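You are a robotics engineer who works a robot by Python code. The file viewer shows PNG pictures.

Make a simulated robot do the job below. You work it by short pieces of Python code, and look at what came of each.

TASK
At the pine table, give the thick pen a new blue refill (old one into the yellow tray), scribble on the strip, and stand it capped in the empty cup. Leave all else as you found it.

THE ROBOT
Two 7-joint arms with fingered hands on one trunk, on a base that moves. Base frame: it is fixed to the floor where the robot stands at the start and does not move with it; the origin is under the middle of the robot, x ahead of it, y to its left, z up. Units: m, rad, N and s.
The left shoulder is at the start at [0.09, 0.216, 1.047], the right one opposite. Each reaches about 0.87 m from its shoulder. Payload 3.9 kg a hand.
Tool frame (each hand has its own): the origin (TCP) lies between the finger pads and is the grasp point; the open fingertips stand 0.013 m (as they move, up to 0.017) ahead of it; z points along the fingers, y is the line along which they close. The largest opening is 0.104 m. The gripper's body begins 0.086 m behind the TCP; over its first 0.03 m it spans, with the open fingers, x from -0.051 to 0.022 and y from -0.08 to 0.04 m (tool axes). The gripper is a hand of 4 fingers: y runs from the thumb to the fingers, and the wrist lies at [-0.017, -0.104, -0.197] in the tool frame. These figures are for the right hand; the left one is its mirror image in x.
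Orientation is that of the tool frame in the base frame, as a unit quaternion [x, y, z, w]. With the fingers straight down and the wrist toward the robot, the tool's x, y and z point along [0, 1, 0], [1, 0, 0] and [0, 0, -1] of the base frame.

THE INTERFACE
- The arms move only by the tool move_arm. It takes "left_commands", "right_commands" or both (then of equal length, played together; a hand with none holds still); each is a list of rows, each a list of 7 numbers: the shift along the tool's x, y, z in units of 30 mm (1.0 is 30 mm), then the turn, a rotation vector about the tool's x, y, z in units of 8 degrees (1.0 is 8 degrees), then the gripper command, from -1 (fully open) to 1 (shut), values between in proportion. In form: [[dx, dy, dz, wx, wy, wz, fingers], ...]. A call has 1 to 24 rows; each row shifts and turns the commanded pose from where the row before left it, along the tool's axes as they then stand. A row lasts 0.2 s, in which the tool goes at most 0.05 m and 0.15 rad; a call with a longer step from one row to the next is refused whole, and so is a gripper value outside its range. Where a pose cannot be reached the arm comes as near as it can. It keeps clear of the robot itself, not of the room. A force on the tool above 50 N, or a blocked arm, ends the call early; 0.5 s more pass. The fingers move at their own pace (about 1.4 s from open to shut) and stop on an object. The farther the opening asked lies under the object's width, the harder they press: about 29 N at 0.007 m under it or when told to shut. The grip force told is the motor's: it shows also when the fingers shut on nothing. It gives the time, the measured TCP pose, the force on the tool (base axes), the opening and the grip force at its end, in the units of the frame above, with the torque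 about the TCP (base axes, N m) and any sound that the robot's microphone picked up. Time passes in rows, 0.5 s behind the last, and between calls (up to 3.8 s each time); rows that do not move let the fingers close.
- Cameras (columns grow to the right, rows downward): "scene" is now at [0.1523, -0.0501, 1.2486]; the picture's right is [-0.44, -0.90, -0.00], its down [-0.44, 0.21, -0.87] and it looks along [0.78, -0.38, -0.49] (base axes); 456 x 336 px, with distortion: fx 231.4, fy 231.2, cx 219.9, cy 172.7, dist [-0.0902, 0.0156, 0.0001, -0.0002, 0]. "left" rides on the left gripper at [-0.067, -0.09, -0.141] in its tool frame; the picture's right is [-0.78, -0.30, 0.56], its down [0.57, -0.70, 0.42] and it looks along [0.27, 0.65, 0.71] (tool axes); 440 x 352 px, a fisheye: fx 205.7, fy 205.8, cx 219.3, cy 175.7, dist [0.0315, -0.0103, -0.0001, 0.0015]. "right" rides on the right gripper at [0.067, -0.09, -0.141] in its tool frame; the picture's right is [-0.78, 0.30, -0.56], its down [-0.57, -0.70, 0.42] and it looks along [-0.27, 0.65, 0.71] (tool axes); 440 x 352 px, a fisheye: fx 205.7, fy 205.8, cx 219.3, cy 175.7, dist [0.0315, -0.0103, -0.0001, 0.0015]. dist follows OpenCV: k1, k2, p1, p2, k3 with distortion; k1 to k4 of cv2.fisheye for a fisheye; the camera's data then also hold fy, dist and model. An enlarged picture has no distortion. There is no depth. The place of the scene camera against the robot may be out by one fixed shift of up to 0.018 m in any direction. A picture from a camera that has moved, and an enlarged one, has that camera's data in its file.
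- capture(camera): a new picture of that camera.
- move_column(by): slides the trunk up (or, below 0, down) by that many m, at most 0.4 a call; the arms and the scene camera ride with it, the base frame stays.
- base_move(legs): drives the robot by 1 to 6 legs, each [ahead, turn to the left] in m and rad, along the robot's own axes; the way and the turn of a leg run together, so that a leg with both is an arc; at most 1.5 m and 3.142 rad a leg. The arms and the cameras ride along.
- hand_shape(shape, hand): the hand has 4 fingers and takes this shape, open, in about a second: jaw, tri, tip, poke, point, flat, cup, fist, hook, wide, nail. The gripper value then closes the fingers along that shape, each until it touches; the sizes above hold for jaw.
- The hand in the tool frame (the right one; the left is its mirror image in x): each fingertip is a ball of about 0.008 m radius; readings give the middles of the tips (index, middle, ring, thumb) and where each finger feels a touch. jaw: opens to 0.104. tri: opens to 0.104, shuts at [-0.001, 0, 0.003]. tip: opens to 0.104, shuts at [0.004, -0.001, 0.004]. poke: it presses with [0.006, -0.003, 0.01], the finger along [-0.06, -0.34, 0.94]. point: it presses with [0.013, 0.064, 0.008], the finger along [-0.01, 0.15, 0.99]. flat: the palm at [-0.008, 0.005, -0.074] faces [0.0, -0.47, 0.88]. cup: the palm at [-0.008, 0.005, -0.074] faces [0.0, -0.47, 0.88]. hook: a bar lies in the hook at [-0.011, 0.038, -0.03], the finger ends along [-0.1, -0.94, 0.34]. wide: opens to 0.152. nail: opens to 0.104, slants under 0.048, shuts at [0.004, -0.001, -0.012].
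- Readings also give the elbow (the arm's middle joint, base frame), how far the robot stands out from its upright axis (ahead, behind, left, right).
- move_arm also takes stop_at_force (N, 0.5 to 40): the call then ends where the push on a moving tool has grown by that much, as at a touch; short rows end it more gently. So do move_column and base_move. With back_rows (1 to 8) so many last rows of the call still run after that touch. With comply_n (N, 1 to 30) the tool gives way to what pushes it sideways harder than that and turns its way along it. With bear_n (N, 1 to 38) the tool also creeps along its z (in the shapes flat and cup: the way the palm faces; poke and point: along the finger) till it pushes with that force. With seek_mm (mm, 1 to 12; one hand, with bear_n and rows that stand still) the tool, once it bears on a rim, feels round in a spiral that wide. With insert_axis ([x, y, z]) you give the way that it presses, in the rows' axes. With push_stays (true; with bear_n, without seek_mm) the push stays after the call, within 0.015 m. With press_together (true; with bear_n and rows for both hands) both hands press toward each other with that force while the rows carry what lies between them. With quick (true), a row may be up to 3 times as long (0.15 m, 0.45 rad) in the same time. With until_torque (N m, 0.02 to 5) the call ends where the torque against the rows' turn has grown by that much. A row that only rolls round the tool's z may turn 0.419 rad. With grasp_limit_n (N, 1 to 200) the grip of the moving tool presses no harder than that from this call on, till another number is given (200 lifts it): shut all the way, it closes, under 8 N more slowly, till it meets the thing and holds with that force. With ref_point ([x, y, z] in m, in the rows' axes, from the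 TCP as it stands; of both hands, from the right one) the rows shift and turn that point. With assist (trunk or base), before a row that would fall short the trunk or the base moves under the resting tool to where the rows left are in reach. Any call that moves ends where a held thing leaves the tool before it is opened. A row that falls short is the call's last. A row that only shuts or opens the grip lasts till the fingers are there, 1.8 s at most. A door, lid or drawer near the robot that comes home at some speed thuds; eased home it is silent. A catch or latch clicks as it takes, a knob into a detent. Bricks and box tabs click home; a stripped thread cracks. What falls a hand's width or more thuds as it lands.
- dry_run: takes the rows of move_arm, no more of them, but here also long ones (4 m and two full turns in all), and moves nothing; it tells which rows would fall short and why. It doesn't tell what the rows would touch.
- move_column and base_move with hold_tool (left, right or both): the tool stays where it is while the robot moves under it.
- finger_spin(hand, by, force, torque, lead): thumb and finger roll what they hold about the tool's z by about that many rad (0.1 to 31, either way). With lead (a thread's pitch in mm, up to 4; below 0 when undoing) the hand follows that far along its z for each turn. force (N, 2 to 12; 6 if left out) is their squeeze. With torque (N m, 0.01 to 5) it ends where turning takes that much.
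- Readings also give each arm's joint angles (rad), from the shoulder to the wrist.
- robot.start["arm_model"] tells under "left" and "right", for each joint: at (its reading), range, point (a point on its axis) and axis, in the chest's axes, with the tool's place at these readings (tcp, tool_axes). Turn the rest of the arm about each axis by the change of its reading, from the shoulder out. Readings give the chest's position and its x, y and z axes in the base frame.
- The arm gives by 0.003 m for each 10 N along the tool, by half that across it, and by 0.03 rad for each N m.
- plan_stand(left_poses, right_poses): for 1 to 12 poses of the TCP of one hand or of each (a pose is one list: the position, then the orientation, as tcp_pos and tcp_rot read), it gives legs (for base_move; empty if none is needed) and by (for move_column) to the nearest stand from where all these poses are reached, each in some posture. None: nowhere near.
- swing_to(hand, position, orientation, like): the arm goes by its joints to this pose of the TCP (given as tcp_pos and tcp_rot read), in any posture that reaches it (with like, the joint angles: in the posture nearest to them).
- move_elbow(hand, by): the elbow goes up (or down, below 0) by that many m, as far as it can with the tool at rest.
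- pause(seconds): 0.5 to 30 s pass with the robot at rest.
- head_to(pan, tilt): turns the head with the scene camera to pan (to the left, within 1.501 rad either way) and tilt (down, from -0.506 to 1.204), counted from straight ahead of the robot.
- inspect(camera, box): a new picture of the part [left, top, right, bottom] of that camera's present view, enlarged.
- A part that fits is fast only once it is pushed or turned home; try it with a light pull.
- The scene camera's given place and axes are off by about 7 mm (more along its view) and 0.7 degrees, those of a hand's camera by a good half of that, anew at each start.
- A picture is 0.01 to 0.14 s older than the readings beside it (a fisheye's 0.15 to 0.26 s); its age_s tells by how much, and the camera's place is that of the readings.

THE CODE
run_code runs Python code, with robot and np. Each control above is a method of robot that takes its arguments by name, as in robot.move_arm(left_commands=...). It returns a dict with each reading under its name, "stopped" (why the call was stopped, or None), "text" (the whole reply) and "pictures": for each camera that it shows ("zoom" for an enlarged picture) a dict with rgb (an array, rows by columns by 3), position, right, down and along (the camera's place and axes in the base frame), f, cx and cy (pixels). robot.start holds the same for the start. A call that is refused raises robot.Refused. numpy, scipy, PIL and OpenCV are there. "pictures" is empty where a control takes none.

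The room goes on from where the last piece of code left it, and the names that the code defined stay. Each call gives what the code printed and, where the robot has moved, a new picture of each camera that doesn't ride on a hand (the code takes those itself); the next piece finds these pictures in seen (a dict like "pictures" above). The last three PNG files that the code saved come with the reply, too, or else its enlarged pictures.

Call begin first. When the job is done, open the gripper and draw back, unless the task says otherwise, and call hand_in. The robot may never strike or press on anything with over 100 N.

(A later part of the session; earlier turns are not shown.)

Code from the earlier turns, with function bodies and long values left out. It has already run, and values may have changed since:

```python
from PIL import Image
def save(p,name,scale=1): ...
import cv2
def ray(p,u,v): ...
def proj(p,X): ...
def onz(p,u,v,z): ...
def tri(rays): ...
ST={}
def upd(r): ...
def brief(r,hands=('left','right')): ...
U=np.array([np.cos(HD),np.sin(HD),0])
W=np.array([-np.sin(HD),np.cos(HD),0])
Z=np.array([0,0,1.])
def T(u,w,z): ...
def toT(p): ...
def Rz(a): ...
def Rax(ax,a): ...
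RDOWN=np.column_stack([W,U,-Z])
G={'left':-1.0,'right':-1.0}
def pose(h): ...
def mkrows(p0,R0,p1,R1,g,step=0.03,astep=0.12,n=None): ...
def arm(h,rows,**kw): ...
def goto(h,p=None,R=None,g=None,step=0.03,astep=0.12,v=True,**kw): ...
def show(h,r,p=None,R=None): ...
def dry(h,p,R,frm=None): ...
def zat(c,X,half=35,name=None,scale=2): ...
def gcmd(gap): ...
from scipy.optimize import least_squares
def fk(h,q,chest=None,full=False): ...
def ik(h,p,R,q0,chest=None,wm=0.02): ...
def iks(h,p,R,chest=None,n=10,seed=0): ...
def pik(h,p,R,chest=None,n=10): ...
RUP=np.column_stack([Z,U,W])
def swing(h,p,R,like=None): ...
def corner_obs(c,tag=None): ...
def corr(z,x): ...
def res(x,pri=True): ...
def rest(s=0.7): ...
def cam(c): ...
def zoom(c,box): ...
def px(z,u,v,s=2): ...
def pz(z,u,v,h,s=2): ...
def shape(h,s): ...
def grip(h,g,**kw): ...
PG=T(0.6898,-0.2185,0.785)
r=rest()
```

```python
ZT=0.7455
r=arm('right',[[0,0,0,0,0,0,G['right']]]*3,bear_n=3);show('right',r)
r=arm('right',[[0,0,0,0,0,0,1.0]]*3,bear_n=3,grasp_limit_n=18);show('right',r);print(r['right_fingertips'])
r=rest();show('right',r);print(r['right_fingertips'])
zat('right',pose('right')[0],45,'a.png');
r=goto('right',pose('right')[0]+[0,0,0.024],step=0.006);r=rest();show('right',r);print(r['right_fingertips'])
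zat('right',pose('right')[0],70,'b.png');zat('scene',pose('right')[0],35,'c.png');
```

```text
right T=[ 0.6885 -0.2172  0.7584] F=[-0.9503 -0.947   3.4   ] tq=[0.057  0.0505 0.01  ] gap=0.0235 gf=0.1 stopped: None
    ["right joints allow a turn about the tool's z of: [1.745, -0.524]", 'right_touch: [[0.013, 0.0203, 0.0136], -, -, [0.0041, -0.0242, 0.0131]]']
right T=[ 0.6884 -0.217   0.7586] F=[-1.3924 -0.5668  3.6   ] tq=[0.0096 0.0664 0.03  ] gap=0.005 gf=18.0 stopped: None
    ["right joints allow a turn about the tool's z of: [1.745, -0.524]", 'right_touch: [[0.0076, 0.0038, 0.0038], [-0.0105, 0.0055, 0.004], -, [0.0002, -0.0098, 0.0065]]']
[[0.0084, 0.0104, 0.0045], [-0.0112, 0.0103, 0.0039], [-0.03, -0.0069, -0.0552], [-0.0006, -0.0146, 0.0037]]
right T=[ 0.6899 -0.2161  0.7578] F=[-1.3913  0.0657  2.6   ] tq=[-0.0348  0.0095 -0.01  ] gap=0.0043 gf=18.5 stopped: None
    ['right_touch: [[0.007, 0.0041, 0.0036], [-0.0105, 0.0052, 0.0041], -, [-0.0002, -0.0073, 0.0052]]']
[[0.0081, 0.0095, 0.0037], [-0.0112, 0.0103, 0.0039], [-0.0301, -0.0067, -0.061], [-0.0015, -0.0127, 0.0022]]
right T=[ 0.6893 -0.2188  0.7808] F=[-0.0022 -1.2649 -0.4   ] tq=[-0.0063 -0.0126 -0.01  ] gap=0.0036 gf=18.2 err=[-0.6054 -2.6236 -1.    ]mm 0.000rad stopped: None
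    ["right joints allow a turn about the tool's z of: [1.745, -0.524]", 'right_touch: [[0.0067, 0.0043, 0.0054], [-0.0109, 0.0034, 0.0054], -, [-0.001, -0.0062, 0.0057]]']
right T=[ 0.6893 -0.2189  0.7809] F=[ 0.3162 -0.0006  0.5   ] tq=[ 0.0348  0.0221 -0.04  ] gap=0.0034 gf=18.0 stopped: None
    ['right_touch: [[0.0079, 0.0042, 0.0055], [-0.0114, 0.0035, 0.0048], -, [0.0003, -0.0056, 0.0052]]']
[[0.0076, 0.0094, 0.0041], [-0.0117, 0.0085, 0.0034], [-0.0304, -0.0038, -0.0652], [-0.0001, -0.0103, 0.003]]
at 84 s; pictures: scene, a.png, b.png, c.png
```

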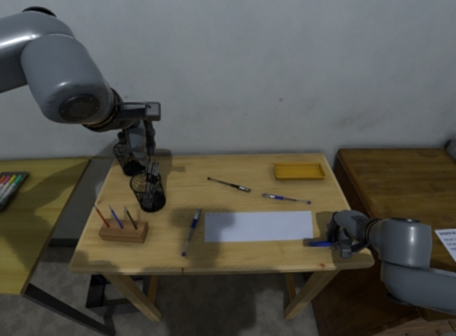

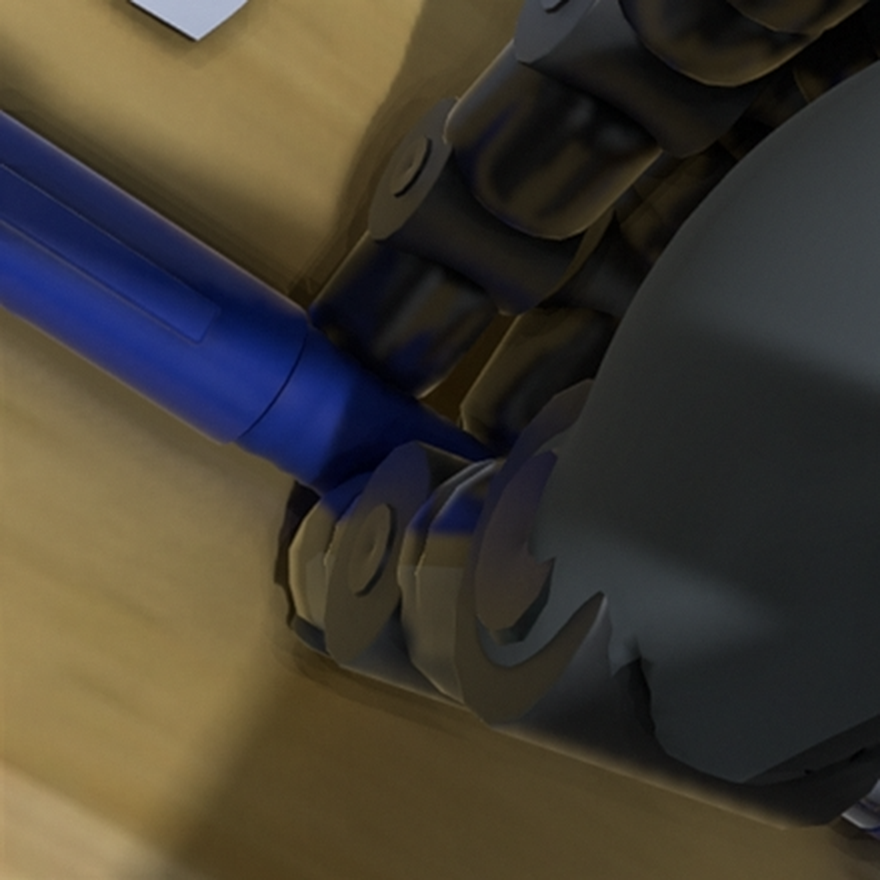

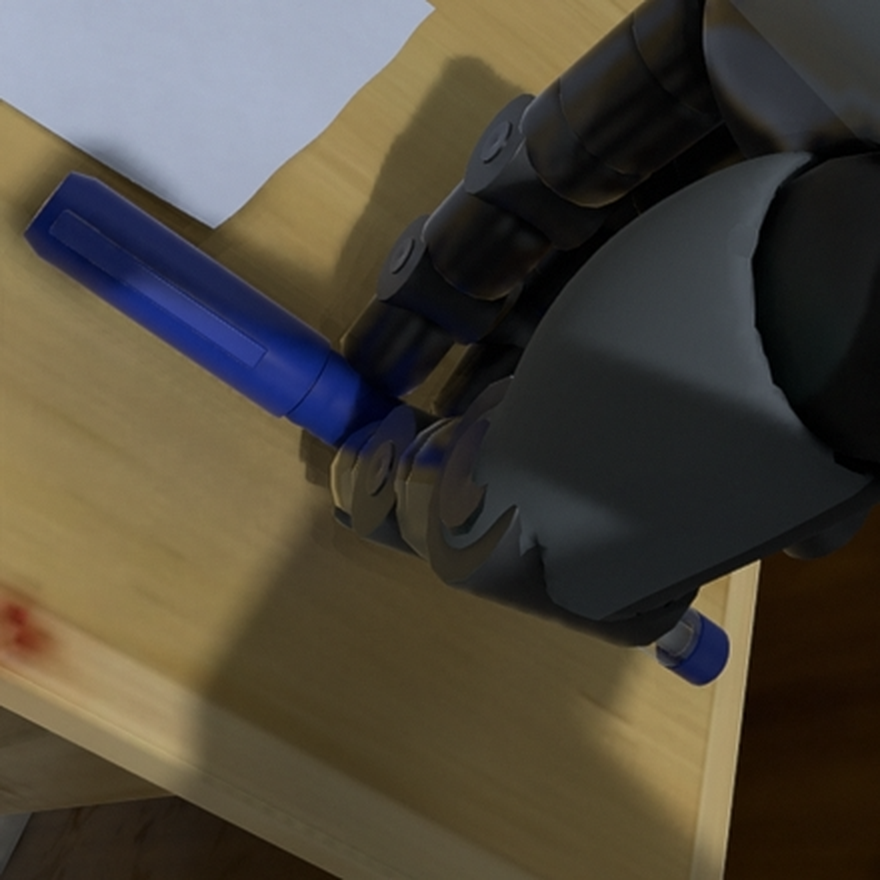

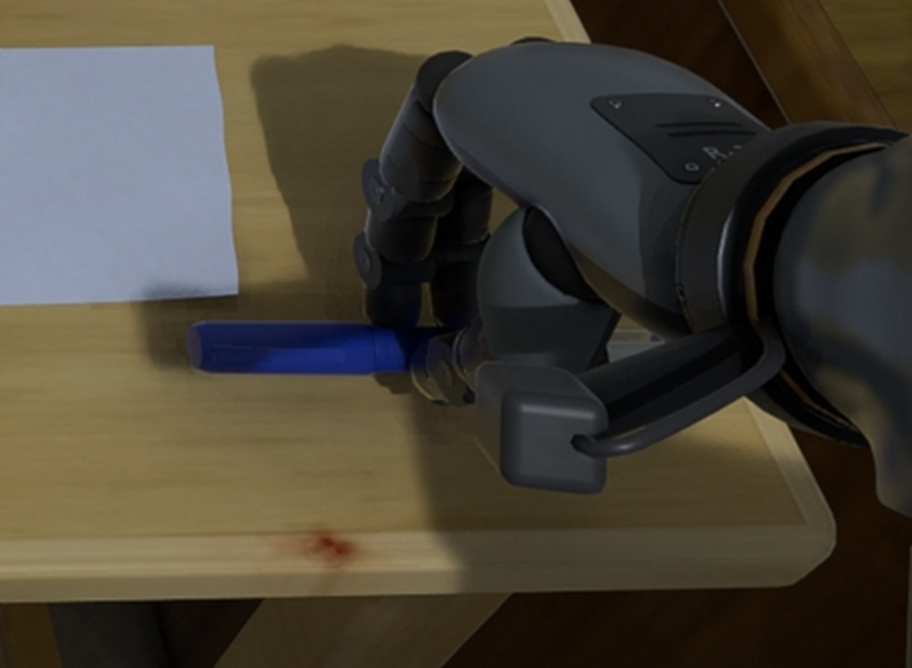

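```python
def touch(r,h):
    return [l for l in r['text'].split('\n') if l.startswith(h+'_touch')]
for i in range(4):
    r=rest(2);print(r['right_finger_gap'],r['right_grip_force'],r['right_fingertips'],touch(r,'right'))
zat('right',pose('right')[0],70,'b.png');
zat('left',pose('right')[0],25,'a.png');
```

```text
0.0033 18.5 [[0.0071, 0.0091, 0.0042], [-0.0117, 0.0085, 0.0034], [-0.0304, -0.0038, -0.0652], [-0.0001, -0.0103, 0.003]] ['right_touch: [[0.0073, 0.0047, 0.0044], [-0.011, 0.0039, 0.0043], -, [-0.0005, -0.006, 0.0058]]']
0.0033 18.2 [[0.0071, 0.0091, 0.0042], [-0.0117, 0.0085, 0.0034], [-0.0304, -0.0038, -0.0652], [-0.0001, -0.0103, 0.003]] ['right_touch: [[0.0068, 0.0038, 0.0046], [-0.0104, 0.004, 0.0047], -, [0.0002, -0.0063, 0.0047]]']
0.004 17.8 [[0.0068, 0.0083, 0.0041], [-0.0117, 0.0085, 0.0034], [-0.0304, -0.0038, -0.0652], [-0.0006, -0.011, 0.0018]] ['right_touch: [[0.0072, 0.0035, 0.0058], [-0.0108, 0.0045, 0.0055], -, [-0.0008, -0.0059, 0.0053]]']
0.0041 18.4 [[0.0068, 0.0083, 0.0041], [-0.0117, 0.0085, 0.0034], [-0.0304, -0.0038, -0.0652], [-0.0006, -0.011, 0.0018]] ['right_touch: [[0.0069, 0.0028, 0.0045], [-0.0109, 0.0036, 0.0047], -, [-0.001, -0.0065, 0.0045]]']
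at 92 s; pictures: scene, b.png, a.png
```

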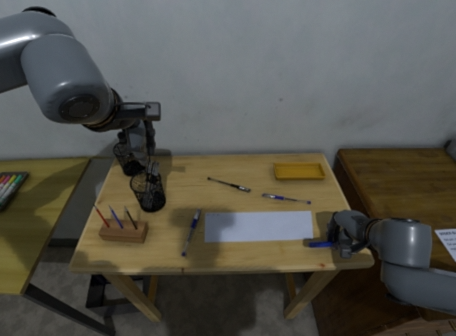

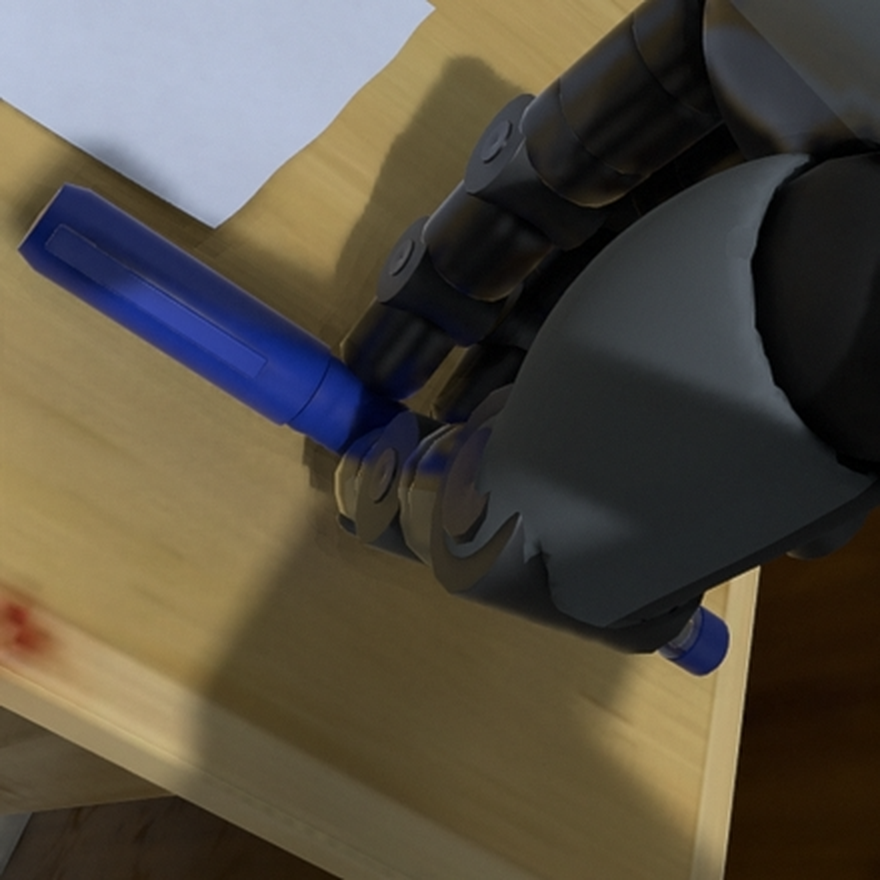

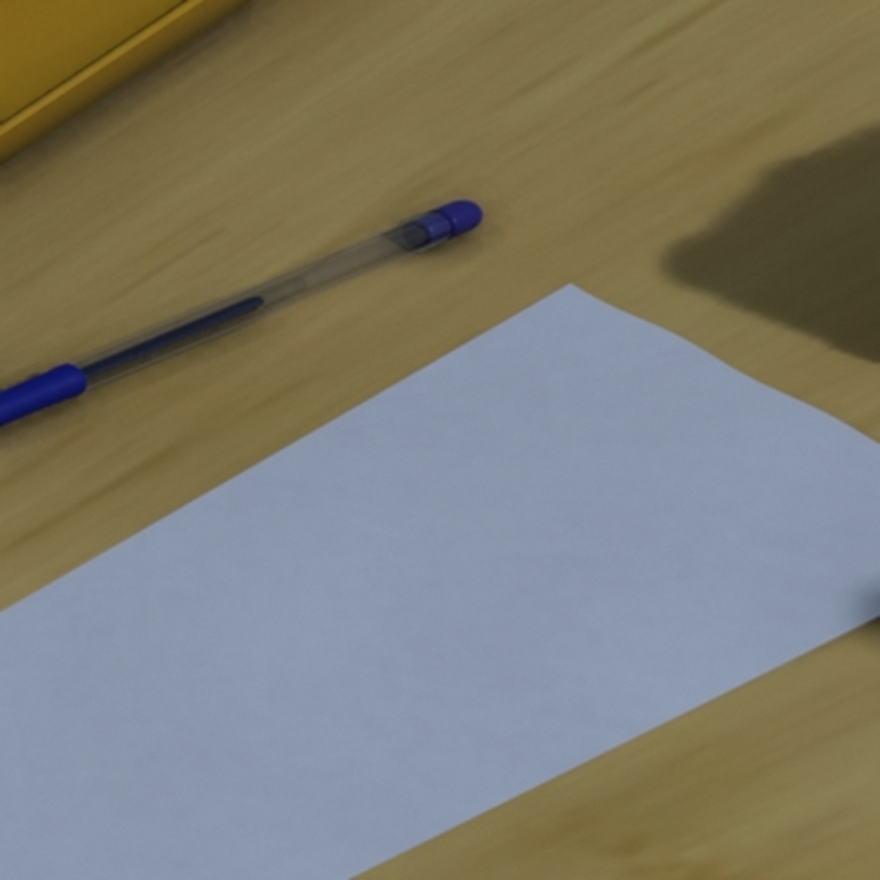

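```python
WP=T(0.76,0.02,0.86)
def sim_path(h,poses,q0=None,chest=None):
    q=np.array(ST[h+'_joint angles']) if q0 is None else q0
    for p,R in poses:
        q,e,m=ik(h,p,R,q,chest);print('  ',np.round(q,2),'e %.3f m %.2f'%(e,m))
    return q
sim_path('right',[(T(0.74,-0.18,0.84),RDOWN),(T(0.75,-0.08,0.86),Rax(U,0.8)@RDOWN),(WP,RUP)])
for yaw in (0,-0.5,-0.9):
    print('yaw',yaw);pik('left',WP+[0,0,0.05],Rz(yaw)@RDOWN,n=8)
goto('right',T(0.74,-0.18,0.83),RDOWN,step=0.015)
goto('right',T(0.75,-0.08,0.85),Rax(U,0.8)@RDOWN,step=0.015,astep=0.1)
r=goto('right',WP,RUP,step=0.015,astep=0.1);r=rest();show('right',r,WP,RUP);print(r['right_fingertips'],r['right_joint angles'])
zat('right',WP+[0,0,0.02],70,'a.png');zat('left',WP,45,'b.png');
```

```text
[ 0.04  1.17 -0.41  2.4   0.52 -1.25  0.98] e 0.000 m 0.12
   [ 0.05  1.36 -0.52  2.32  0.86 -0.42  1.31] e 0.000 m 0.19
   [ 0.2   1.01 -0.9   2.01  0.78  0.27  1.55] e 0.000 m 0.50
yaw 0
    [ 1.88  0.72 -1.69  1.82 -1.93  1.17 -1.51] margin 0.69 elbow [0.61 0.34 1.25]
    [ 2.03  0.72 -1.96  2.17  1.06 -1.08  2.07] margin 0.34 elbow [0.6  0.34 1.28]
    [ 0.76  0.29 -0.91  2.03  0.22 -1.89  1.2 ] margin 0.11 elbow [0.56 0.32 0.93]
yaw -0.5
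    [ 1.74  0.88 -1.61  1.87 -1.91  0.89 -2.09] margin 0.65 elbow [0.6  0.4  1.22]
    [ 0.78  0.49 -0.88  2.12  0.53 -1.58  0.83] margin 0.39 elbow [0.56 0.38 0.95]
    [ 1.28  0.85 -1.33  2.19  0.8  -1.21  1.22] margin 0.33 elbow [0.6  0.43 1.11]
    [ 2.14  0.8  -2.17  2.19  0.87 -0.6   1.76] margin 0.32 elbow [0.58 0.35 1.31]
yaw -0.9
    [ 0.79  0.57 -0.81  2.11  0.82 -1.4   0.43] margin 0.41 elbow [0.56 0.4  0.97]
    [ 1.14  0.87 -1.16  2.14  1.   -1.07  0.66] margin 0.37 elbow [0.59 0.44 1.08]
    [ 1.58  0.94 -1.52  1.8  -1.65  0.73 -2.78] margin 0.22 elbow [0.6  0.43 1.19]
    [ 2.29  0.73 -2.43  2.06  0.43 -0.08  1.9 ] margin 0.13 elbow [0.56 0.33 1.34]
right T=[ 0.7411 -0.1775  0.8281] F=[ 0.0315 -0.0949 -0.7   ] tq=[ 0.0031 -0.0095 -0.01  ] gap=0.004 gf=18.2 err=[ 1.1497  2.5318 -1.9   ]mm 0.005rad stopped: None
    ["right joints allow a turn about the tool's z of: [1.745, -4.189]", 'right_touch: [[0.007, 0.0031, 0.0045], [-0.0111, 0.0045, 0.0059], -, [-0.0004, -0.0062, 0.0047]]']
right T=[ 0.7507 -0.0817  0.8519] F=[ 0.2842 -0.2219 -0.6   ] tq=[-0.019  -0.0063 -0.02  ] gap=0.005 gf=4.9 err=[ 0.7093 -1.6994  1.9   ]mm 0.014rad stopped: None
    ["right joints allow a turn about the tool's z of: [2.094, -0.349]", 'right_touch: [[0.0073, 0.003, 0.0062], [-0.0106, 0.0029, 0.0054], -, [-0.0003, -0.0073, 0.0058]]']
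right T=[0.7584 0.0212 0.8583] F=[-0.5695 -0.1887 -0.2   ] tq=[-0.0001 -0.0316 -0.05  ] gap=0.0049 gf=5.2 err=[-1.5528  1.1561 -1.7   ]mm 0.006rad stopped: None
    ["right joints allow a turn about the tool's z of: [3.142, -6.109]", 'right_touch: [[0.0073, 0.0031, 0.0049], [-0.0114, 0.0042, 0.0062], -, [-0.0011, -0.0068, 0.0066]]']
right T=[0.7582 0.0207 0.8584] F=[-0.0006 -0.3162  0.1   ] tq=[ 0.0126 -0.0063  0.    ] gap=0.0049 gf=4.7 err=[-1.8381  0.7455 -1.6   ]mm 0.005rad stopped: None
    ['right_touch: [[0.0067, 0.0033, 0.0058], [-0.0125, 0.0041, 0.0066], -, [-0.0008, -0.0065, 0.0066]]']
[[0.0068, 0.0083, 0.0041], [-0.0107, 0.0103, 0.0027], [-0.0303, -0.0066, -0.0579], [-0.0013, -0.0131, 0.0033]] [0.272, 1.073, -0.967, 2.056, 1.002, 0.291, 1.386]
at 99 s; pictures: scene, a.png, b.png
```

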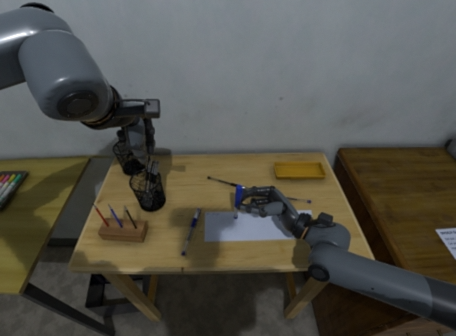

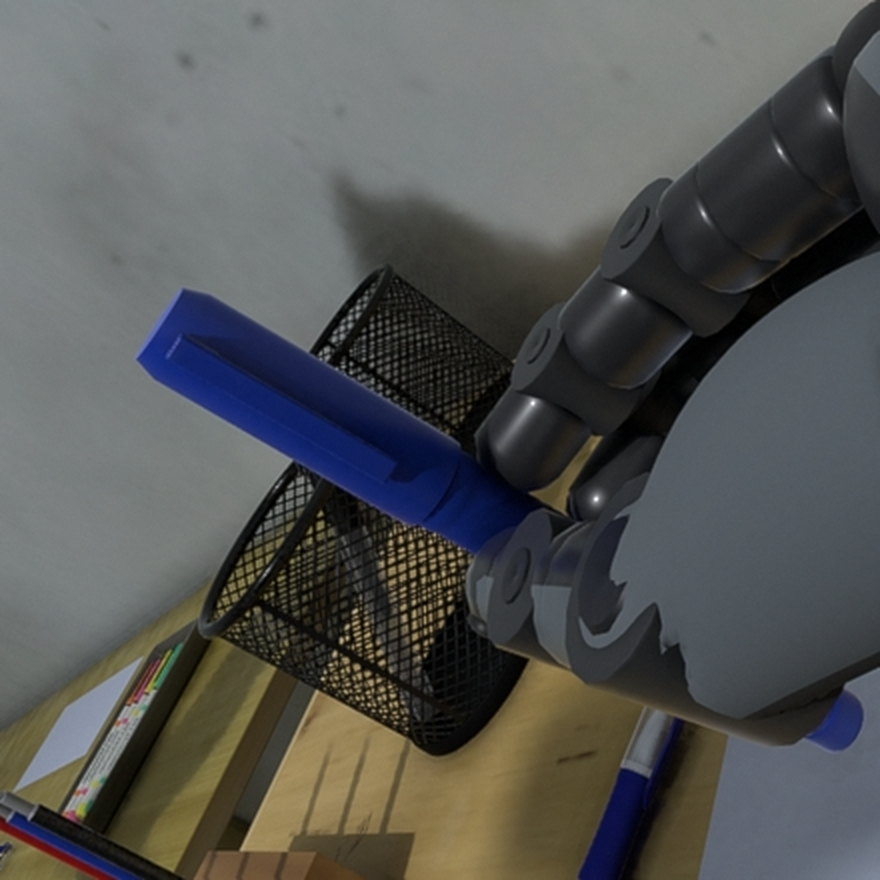

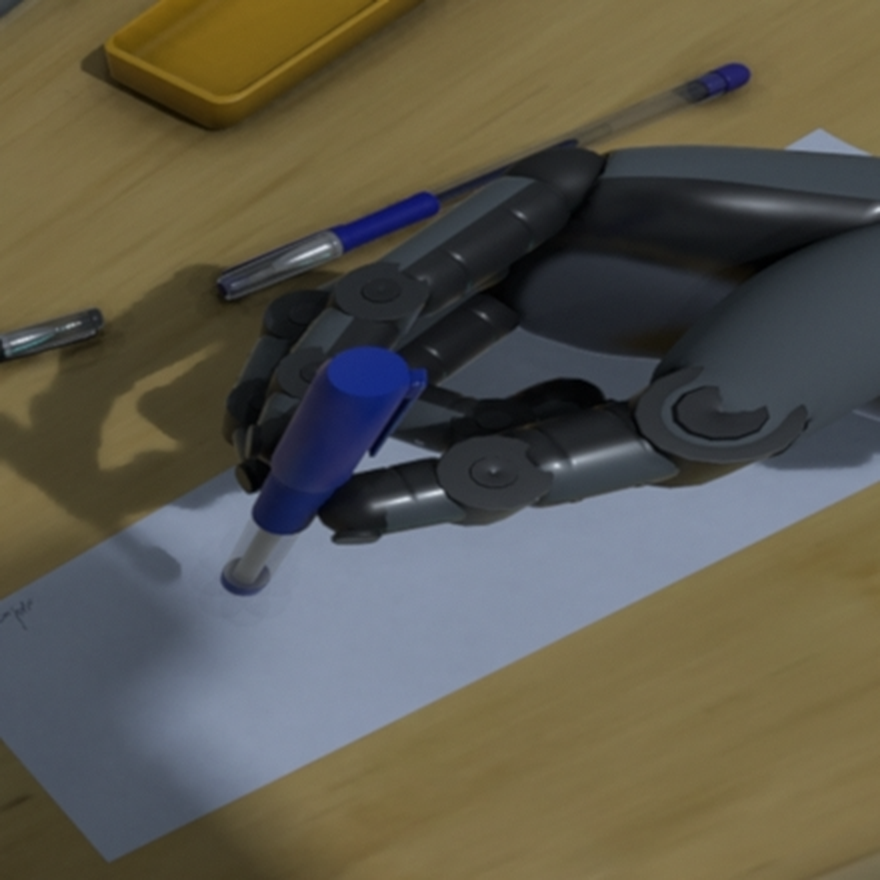

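```python
def plane(z,a,b):
    o,d1=px(z,*a);_,d2=px(z,*b);n=np.cross(d1,d2);return o,n/np.linalg.norm(n)
def axis2(pl):
    (o1,n1),(o2,n2)=pl[:2];d=np.cross(n1,n2);d/=np.linalg.norm(d);d*=np.sign(d[2]) if abs(d[2])>.1 else 1
    p=np.linalg.solve(np.array([n1,n2,d]),[n1@o1,n2@o2,d@WP]);return p,d
def onaxis(ax,z,uv):
    p,d=ax;o,e=px(z,*uv);t=np.linalg.lstsq(np.column_stack([d,-e]),o-p,rcond=None)[0];return p+d*t[0]
def totool(h,X):
    p,R=pose(h);return R.T@(X-p)
ZR=zat('right',WP+[0,0,0.02],70);ZL=zat('left',WP,45)
ax=axis2([plane(ZR,(160,323),(442,486)),plane(ZL,(369,373),(245,578))])
print(toT(ax[0]),toT(ax[1]))
for z,uv in((ZR,(160,323)),(ZR,(442,486)),(ZR,(840,722)),(ZL,(369,373)),(ZL,(245,578))):
    X=onaxis(ax,z,uv);print(toT(X),totool('right',X))
```

```text
[0.7554 0.03   0.8598] [-0.0775 -0.0184  0.9968]
[0.7505 0.0289 0.9232] [ 0.0649 -0.0076  0.008 ]
[0.7542 0.0298 0.8748] [ 0.0165 -0.0039  0.009 ]
[0.761  0.0314 0.7875] [-0.0709  0.0028  0.0108]
[0.7506 0.0289 0.9214] [ 0.0631 -0.0074  0.008 ]
[0.7612 0.0314 0.7855] [-0.0728  0.003   0.0109]
at 99 s; pictures: 278_zoom.png, 280_zoom.png
```

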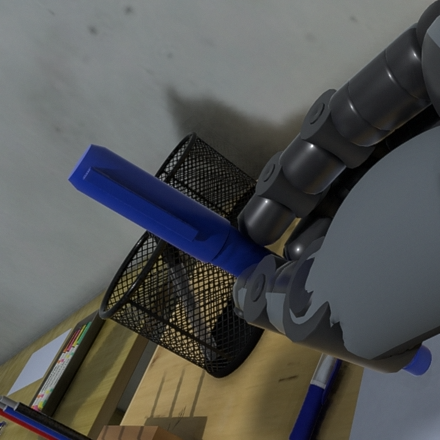

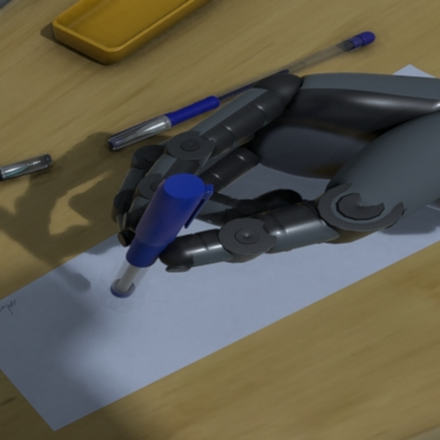

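```python
captop=onaxis(ax,ZR,(160,323))
print('clip dir',pz(ZL,420,378,0.918)-toT(captop))
shape('left','tri')
def alignz(R,d):
    a=np.cross(R[:,2],d);s=np.linalg.norm(a)
    return R if s<1e-9 else Rax(a,np.arcsin(s))@R
RL=alignz(RDOWN,-ax[1])
gp=captop-ax[1]*0.017
PL=gp-RL@np.array([0.001,0.001,0.004])
goto('left',PL+ax[1]*0.09,RL,g=gcmd(0.04))
goto('left',PL+ax[1]*0.04,RL,step=0.015);r=rest();show('left',r,PL+ax[1]*0.04,RL);print(r['left_fingertips'],r['left_joint angles'],r['right_grip_force'],r['right_finger_gap'])
ZR=zat('right',captop,70,'a.png');ZL=zat('left',captop,70,'b.png');
```

```text
clip dir [-0.0047 -0.0061 -0.0052]
left tri [[-0.0118, 0.0577, 0.0027], [0.0118, 0.0538, 0.0036], [0.0293, -0.0076, -0.0541], [-0.0001, -0.0601, 0.0013]] 0.0992
left T=[0.7422 0.0254 1.0001] F=[-0.1264  0.0635  0.1   ] tq=[-0.0095 -0.0031  0.01  ] gap=0.0377 gf=0.0 err=[-1.3181 -1.0814  0.2059]mm 0.008rad stopped: None
    ["left joints allow a turn about the tool's z of: [1.047, -5.411]"]
left T=[0.7479 0.0269 0.9503] F=[-0.1898 -0.0629 -1.2   ] tq=[ 0.0063 -0.019   0.01  ] gap=0.0392 gf=0.1 err=[ 0.5029 -0.4326  0.2471]mm 0.004rad stopped: None
    ["left joints allow a turn about the tool's z of: [1.047, -5.061]"]
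left T=[0.7479 0.0268 0.9507] F=[-0.4106  0.2853 -0.2   ] tq=[0.0095 0.0031 0.    ] gap=0.0392 gf=0.0 err=[ 0.5343 -0.5275  0.6471]mm 0.007rad stopped: None
[[-0.0087, 0.0279, 0.0042], [0.0115, 0.0279, 0.004], [0.0293, -0.0076, -0.0541], [0.0001, -0.029, 0.0026]] [1.63, 0.787, -1.311, 1.95, -2.117, 1.487, -1.604] 4.6 0.0057
at 103 s; pictures: scene, a.png, b.png
```

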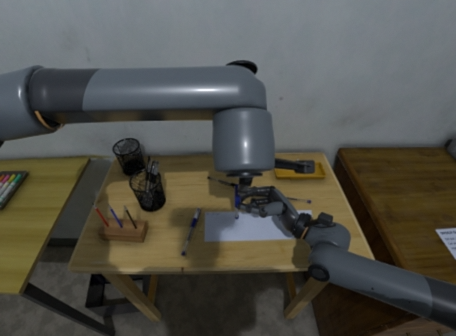

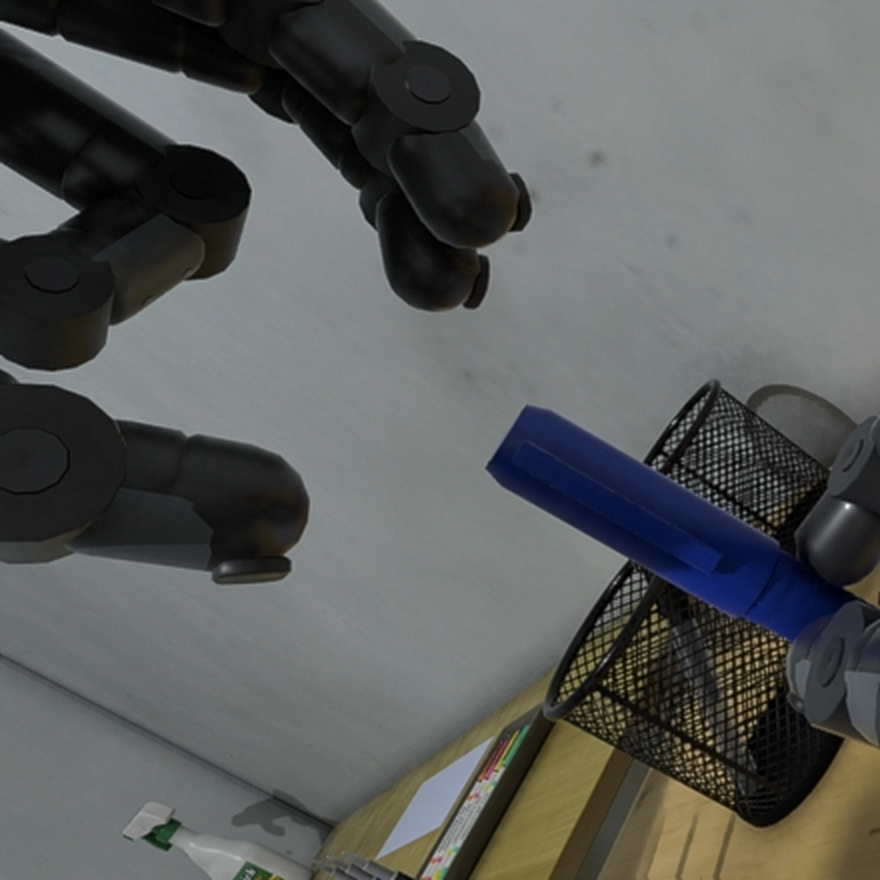

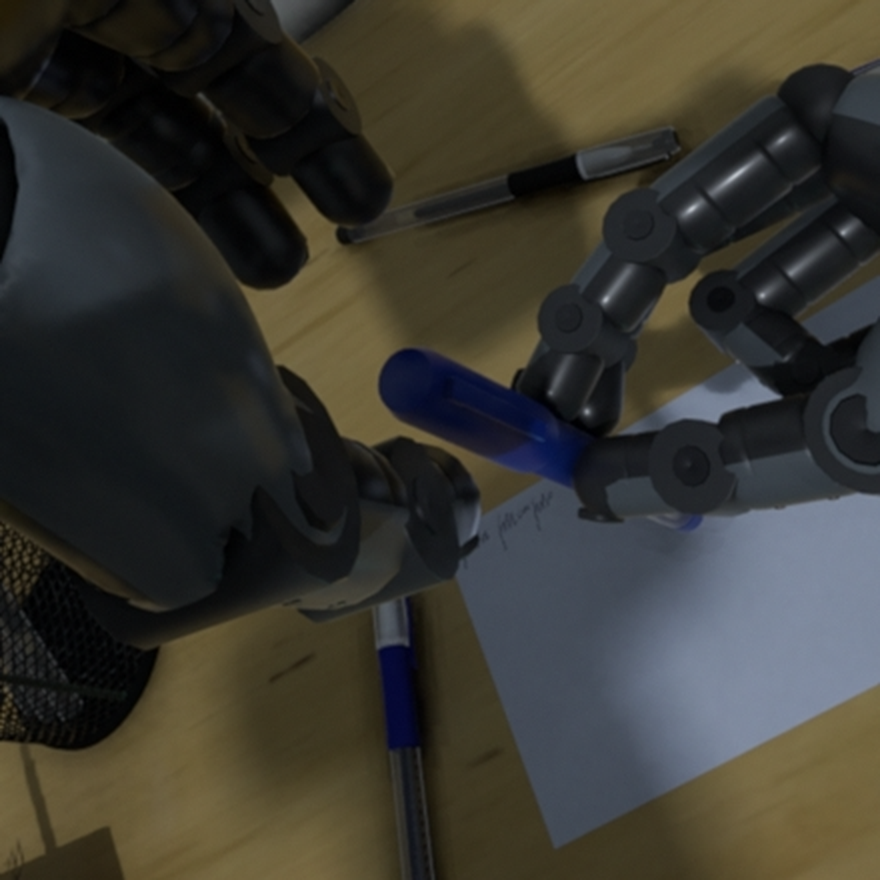

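```python
X,e=tri([px(ZR,507,436),px(ZL,410,379)]);print(toT(X),toT(captop),e,totool('left',X))
if np.linalg.norm(X-captop)<0.004:
    gp=X-ax[1]*0.017;PL=gp-RL@np.array([0.001,0.001,0.004])
    goto('left',PL,RL,step=0.008,g=gcmd(0.03));r=rest();show('left',r,PL,RL)
    r=arm('left',[[0,0,0,0,0,0,1.0]],grasp_limit_n=7);r=rest();show('left',r);show('right',r);print(r['left_fingertips'])
ZR=zat('right',captop-[0,0,0.025],60,'a.png');ZL=zat('left',captop-[0,0,0.025],50,'b.png');
```

```text
[0.7517 0.0302 0.9235] [0.7505 0.0289 0.9232] [0.0007668479287804374, 0.0007668479287801952] [0.0031 0.0015 0.0275]
left T=[0.7521 0.0302 0.911 ] F=[-0.0309  0.4112 -0.4   ] tq=[-0.0285 -0.0094 -0.03  ] gap=0.0291 gf=0.0 err=[0.4053 0.7339 0.592 ]mm 0.008rad stopped: None
    ["left joints allow a turn about the tool's z of: [1.047, -5.061]"]
left T=[0.7523 0.03   0.9106] F=[-0.761  -1.2003 -0.3   ] tq=[-0.0031  0.0095 -0.03  ] gap=0.0291 gf=0.0 err=[0.5946 0.4806 0.192 ]mm 0.008rad stopped: None
left T=[0.7523 0.0301 0.9106] F=[-0.5381 -0.2837 -0.7   ] tq=[ 0.0317  0.0316 -0.02  ] gap=0.0075 gf=5.8 stopped: None
    ['left_touch: [[-0.0038, 0.0071, 0.0026], [0.0079, 0.0072, 0.0038], -, [0.0019, -0.0052, 0.0024]]']
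right T=[0.7591 0.02   0.8592] F=[ 0.4106 -0.2853 -0.3   ] tq=[-0.0221  0.0032 -0.01  ] gap=0.0 gf=10.3 stopped: None
[[-0.0077, 0.0109, 0.0048], [0.0117, 0.0124, 0.0033], [0.0298, -0.0064, -0.061], [0.0006, -0.0124, 0.0033]]
at 108 s; pictures: scene, a.png, b.png
```

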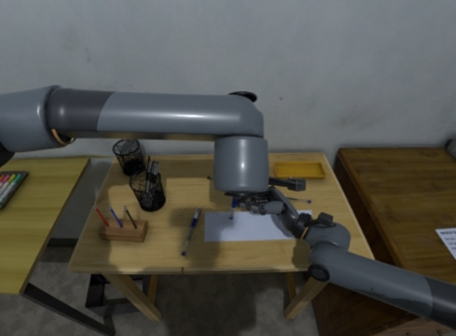

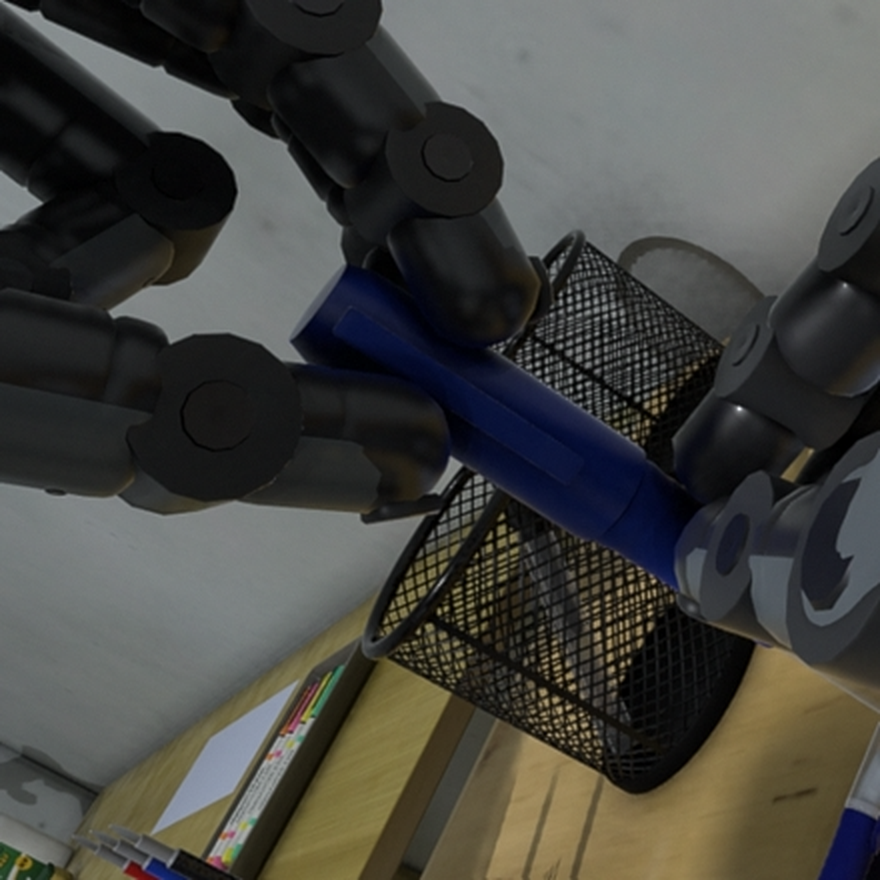

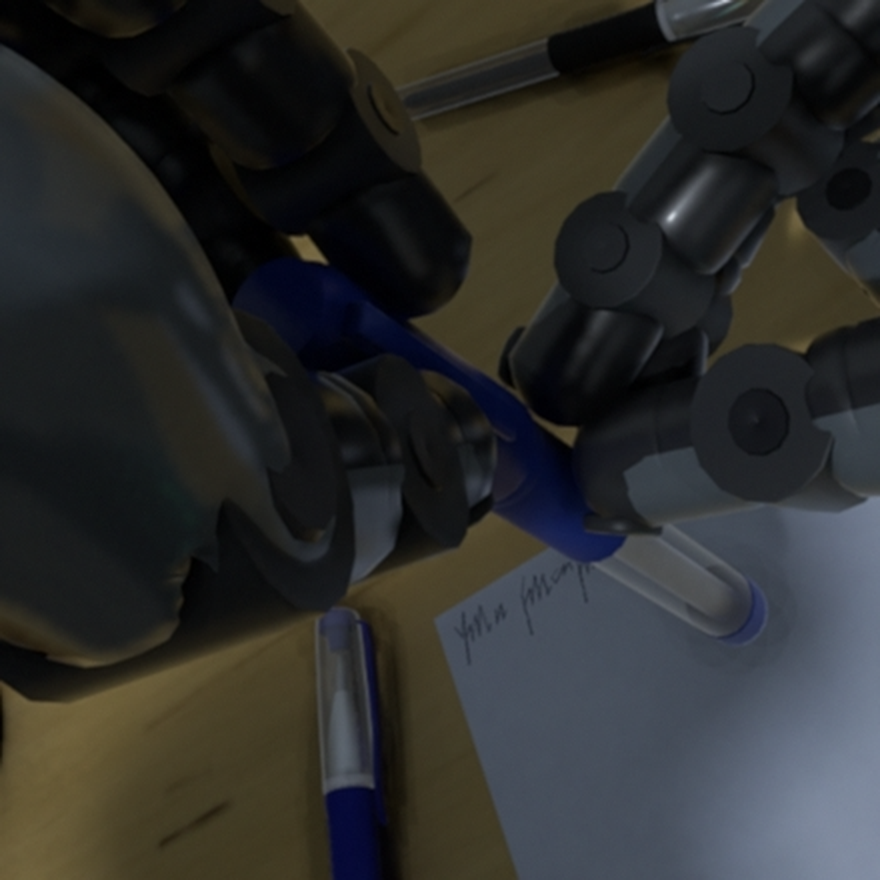

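```python
goto('right',pose('right')[0]-0.015*W,RUP,step=0.008)
grip('right',gcmd(0.034));r=rest();show('left',r);print(r['left_fingertips'])
c0=captop-[0,0,0.06]
ZR=zat('right',c0,85,'a.png');ZL=zat('left',c0,50,'b.png');ZS=zat('scene',c0,28,'c.png')
```

```text
right T=[0.7588 0.0104 0.8612] F=[ 0.0635  0.1264 -0.5   ] tq=[0.0032 0.0221 0.03  ] gap=0.0 gf=18.2 err=[-0.3014  5.4188  2.    ]mm 0.005rad stopped: stopped in row 2 (right hand): the held thing left the tool; the commanded pose is now the measured one
    ["right joints allow a turn about the tool's z of: [3.142, -6.109]", 'stopped in row 2 (right hand): the held thing left the tool; the commanded pose is now the measured one']
right T=[0.7587 0.01   0.8609] F=[0.5397 1.2323 0.4   ] tq=[0.0411 0.0031 0.02  ] gap=0.0319 gf=0.1 stopped: None
    ["right joints allow a turn about the tool's z of: [3.142, -6.109]"]
    tips [[0.0092, 0.0251, 0.004], [-0.0109, 0.0253, 0.004], [-0.0297, -0.0065, -0.0542], [-0.0009, -0.0248, 0.0029]]
left T=[0.7523 0.03   0.9106] F=[ 0.2539  0.5055 -0.1   ] tq=[-0.0189  0.0253 -0.01  ] gap=0.0089 gf=6.7 stopped: None
    ['left_touch: [[-0.0033, 0.0052, 0.0029], [0.0082, 0.0072, 0.0034], -, [0.0011, -0.0041, 0.0031]]']
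[[-0.0078, 0.0098, 0.0031], [0.0117, 0.0124, 0.0033], [0.0293, -0.0047, -0.0644], [-0.0002, -0.0116, 0.0016]]
at 111 s; pictures: scene, a.png, b.png, c.png
```

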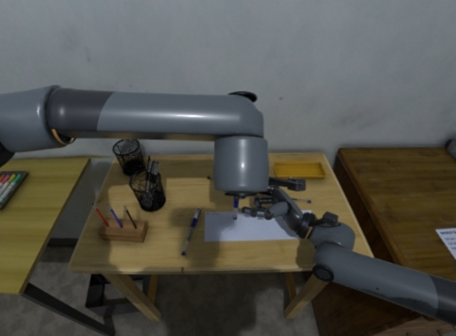

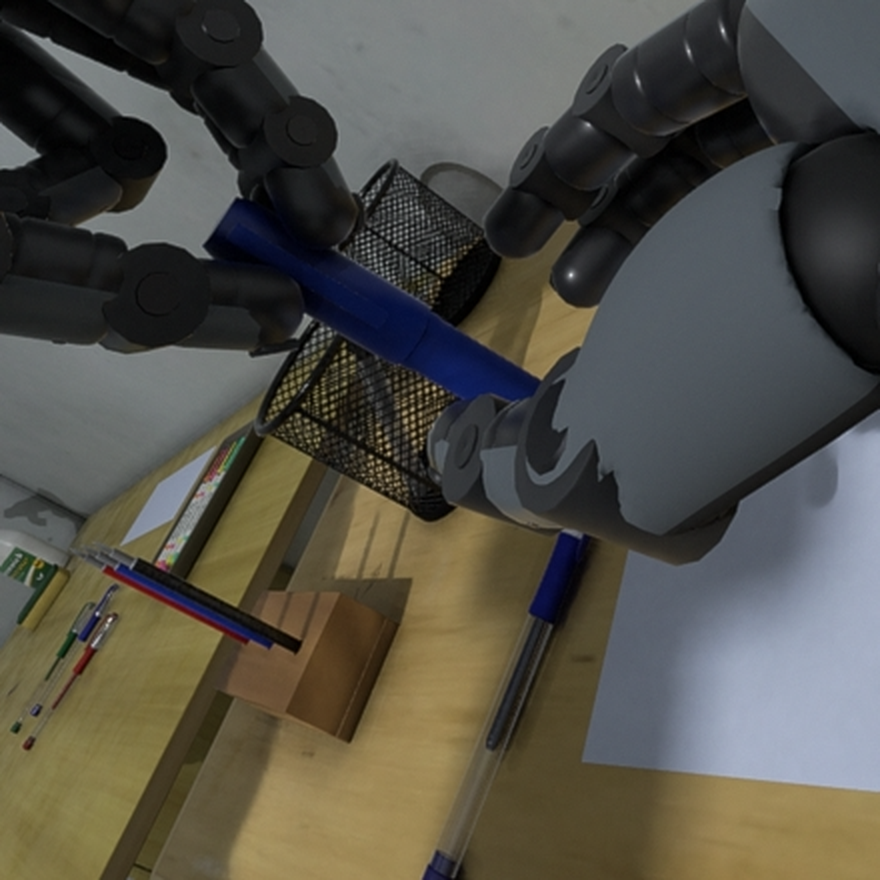

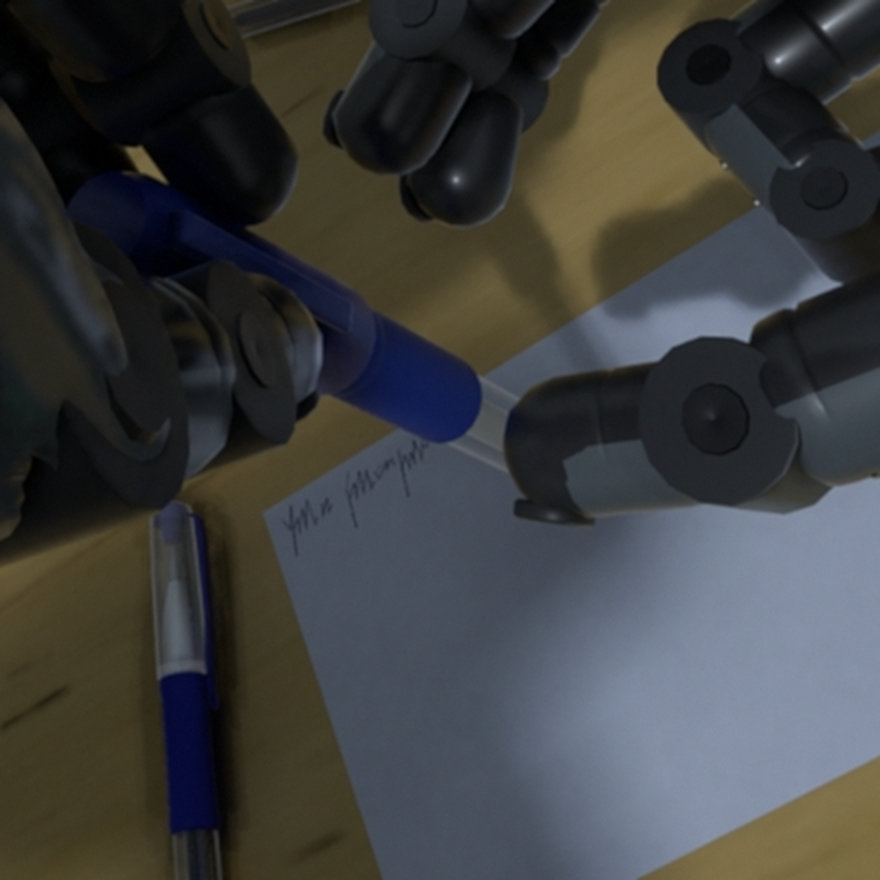

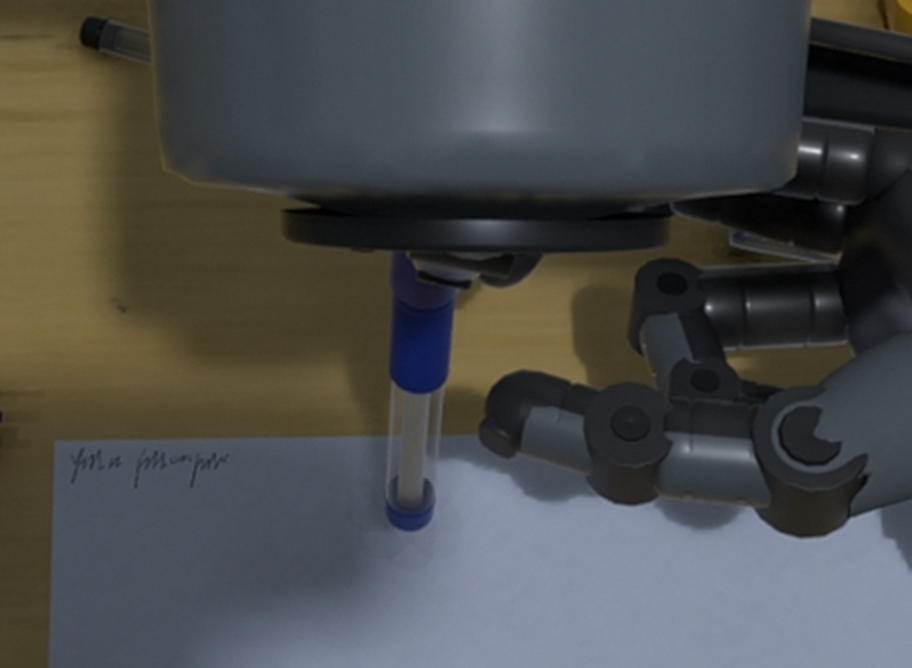

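```python
def fitaxis(obs,p0=None,d0=Z):
    p0=WP if p0 is None else p0
    e1=np.cross(d0,U if abs(d0@U)<0.8 else W);e1/=np.linalg.norm(e1);e2=np.cross(d0,e1)
    rs=[(px(z,*uv),w) for z,uv,w in obs]
    def un(x):
        d=d0+x[2]*e1+x[3]*e2;return p0+x[0]*e1+x[1]*e2,d/np.linalg.norm(d)
    def f(x):
        p,d=un(x);out=[]
        for (o,e),w in rs:
            n=np.cross(d,e);out.append(w*1000*(o-p)@n/np.linalg.norm(n))
        return np.array(out+[x[2]*0.5,x[3]*0.5])
    s=least_squares(f,np.zeros(4));p,d=un(s.x);print('axis',toT(p),toT(d),'res mm',np.round(f(s.x)[:-2],2));return p,d
ax=fitaxis([(ZR,(222,223),1),(ZR,(416,338),1),(ZL,(112,212),1),(ZL,(447,403),1),(ZS,(423,287),.6),(ZS,(410,510),.6)])
for z,uv in((ZR,(222,223)),(ZR,(416,338)),(ZL,(112,212)),(ZL,(447,403)),(ZS,(410,510))):
    X=onaxis(ax,z,uv);print(toT(X),totool('left',X))
r=arm('left',[[0,0,0,0,0,0,1.0]],grasp_limit_n=12);r=rest();show('left',r);print(r['left_fingertips'])
```

```text
axis [0.7552 0.0317 0.86  ] [-0.0689 -0.0399  0.9968] res mm [ 0.7   0.86 -1.37 -0.74  2.16 -0.47]
[0.7509 0.0291 0.9232] [-0.0005 -0.0004 -0.0127]
[0.7541 0.031  0.8761] [ 0.0003 -0.0009  0.0345]
[0.7506 0.029  0.9264] [-0.0006 -0.0004 -0.0159]
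[0.7564 0.0324 0.8426] [ 0.0009 -0.0012  0.0682]
[0.7604 0.0347 0.7846] [ 0.002  -0.0019  0.1263]
left T=[0.7523 0.03   0.9106] F=[ 0.0933 -0.9172  0.2   ] tq=[ 0.0316 -0.0317 -0.01  ] gap=0.0089 gf=11.9 stopped: None
    ['left_touch: [[-0.0026, 0.0054, 0.0023], [0.0084, 0.0081, 0.0025], -, [0.0009, -0.0055, 0.0019]]']
[[-0.0078, 0.0098, 0.0031], [0.0109, 0.0116, 0.0023], [0.0293, -0.0047, -0.0644], [-0.0002, -0.0116, 0.0016]]
at 112 s; pictures: scene
```

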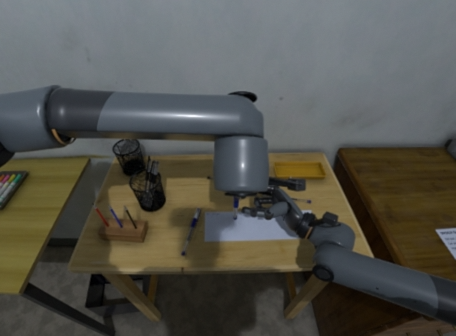

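```python
goto('right',T(0.76,-0.01,0.86),RUP,step=0.01,v=False)
goto('left',T(0.7587,0.03,0.914),RDOWN,step=0.005,astep=0.03);r=rest();show('left',r)
pl,Rl=pose('left');cc=pl+Rl@np.array([0.0028,0.0014,0.0345]);print('mouth',toT(cc))
ZR=zat('right',cc-[0,0,0.02],85,'a.png');ZS=zat('scene',cc-[0,0,0.04],28,'c.png');ZL=zat('left',cc-[0,0,0.02],45,'b.png')
def mark(z,name,pts,scale=2):
    im=cv2.resize(z['rgb'],None,fx=scale,fy=scale,interpolation=cv2.INTER_CUBIC).copy()
    for X in pts:
        u,v=(proj(z,X)+.5)*scale-.5;cv2.drawMarker(im,(int(round(u)),int(round(v))),(255,40,40),cv2.MARKER_CROSS,12,1)
    Image.fromarray(im).save(name)
pts=[cc+Z*h for h in (0.048,0,-0.033,-0.09)]
mark(ZR,'a.png',pts);mark(ZL,'b.png',pts);mark(ZS,'c.png',pts)
```

```text
left T=[0.757  0.0299 0.9134] F=[ 0.4752  0.4735 -0.6   ] tq=[-0.0127 -0.0253  0.02  ] gap=0.0089 gf=12.5 err=[-1.692  -0.0502 -0.6   ]mm 0.004rad stopped: None
    ["left joints allow a turn about the tool's z of: [0.873, -5.236]", 'left_touch: [[-0.0029, 0.0058, 0.0029], [0.0084, 0.0078, 0.0036], -, [0.0015, -0.0051, 0.0022]]']
left T=[0.7572 0.0298 0.9139] F=[0.096  0.6639 0.    ] tq=[ 0.0127  0.0253 -0.02  ] gap=0.0089 gf=12.2 stopped: None
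    ['left_touch: [[-0.0026, 0.0055, 0.0024], [0.0079, 0.0077, 0.003], -, [0.001, -0.0053, 0.0015]]']
mouth [0.7586 0.0327 0.8794]
at 115 s; pictures: scene, a.png, b.png, c.png
```

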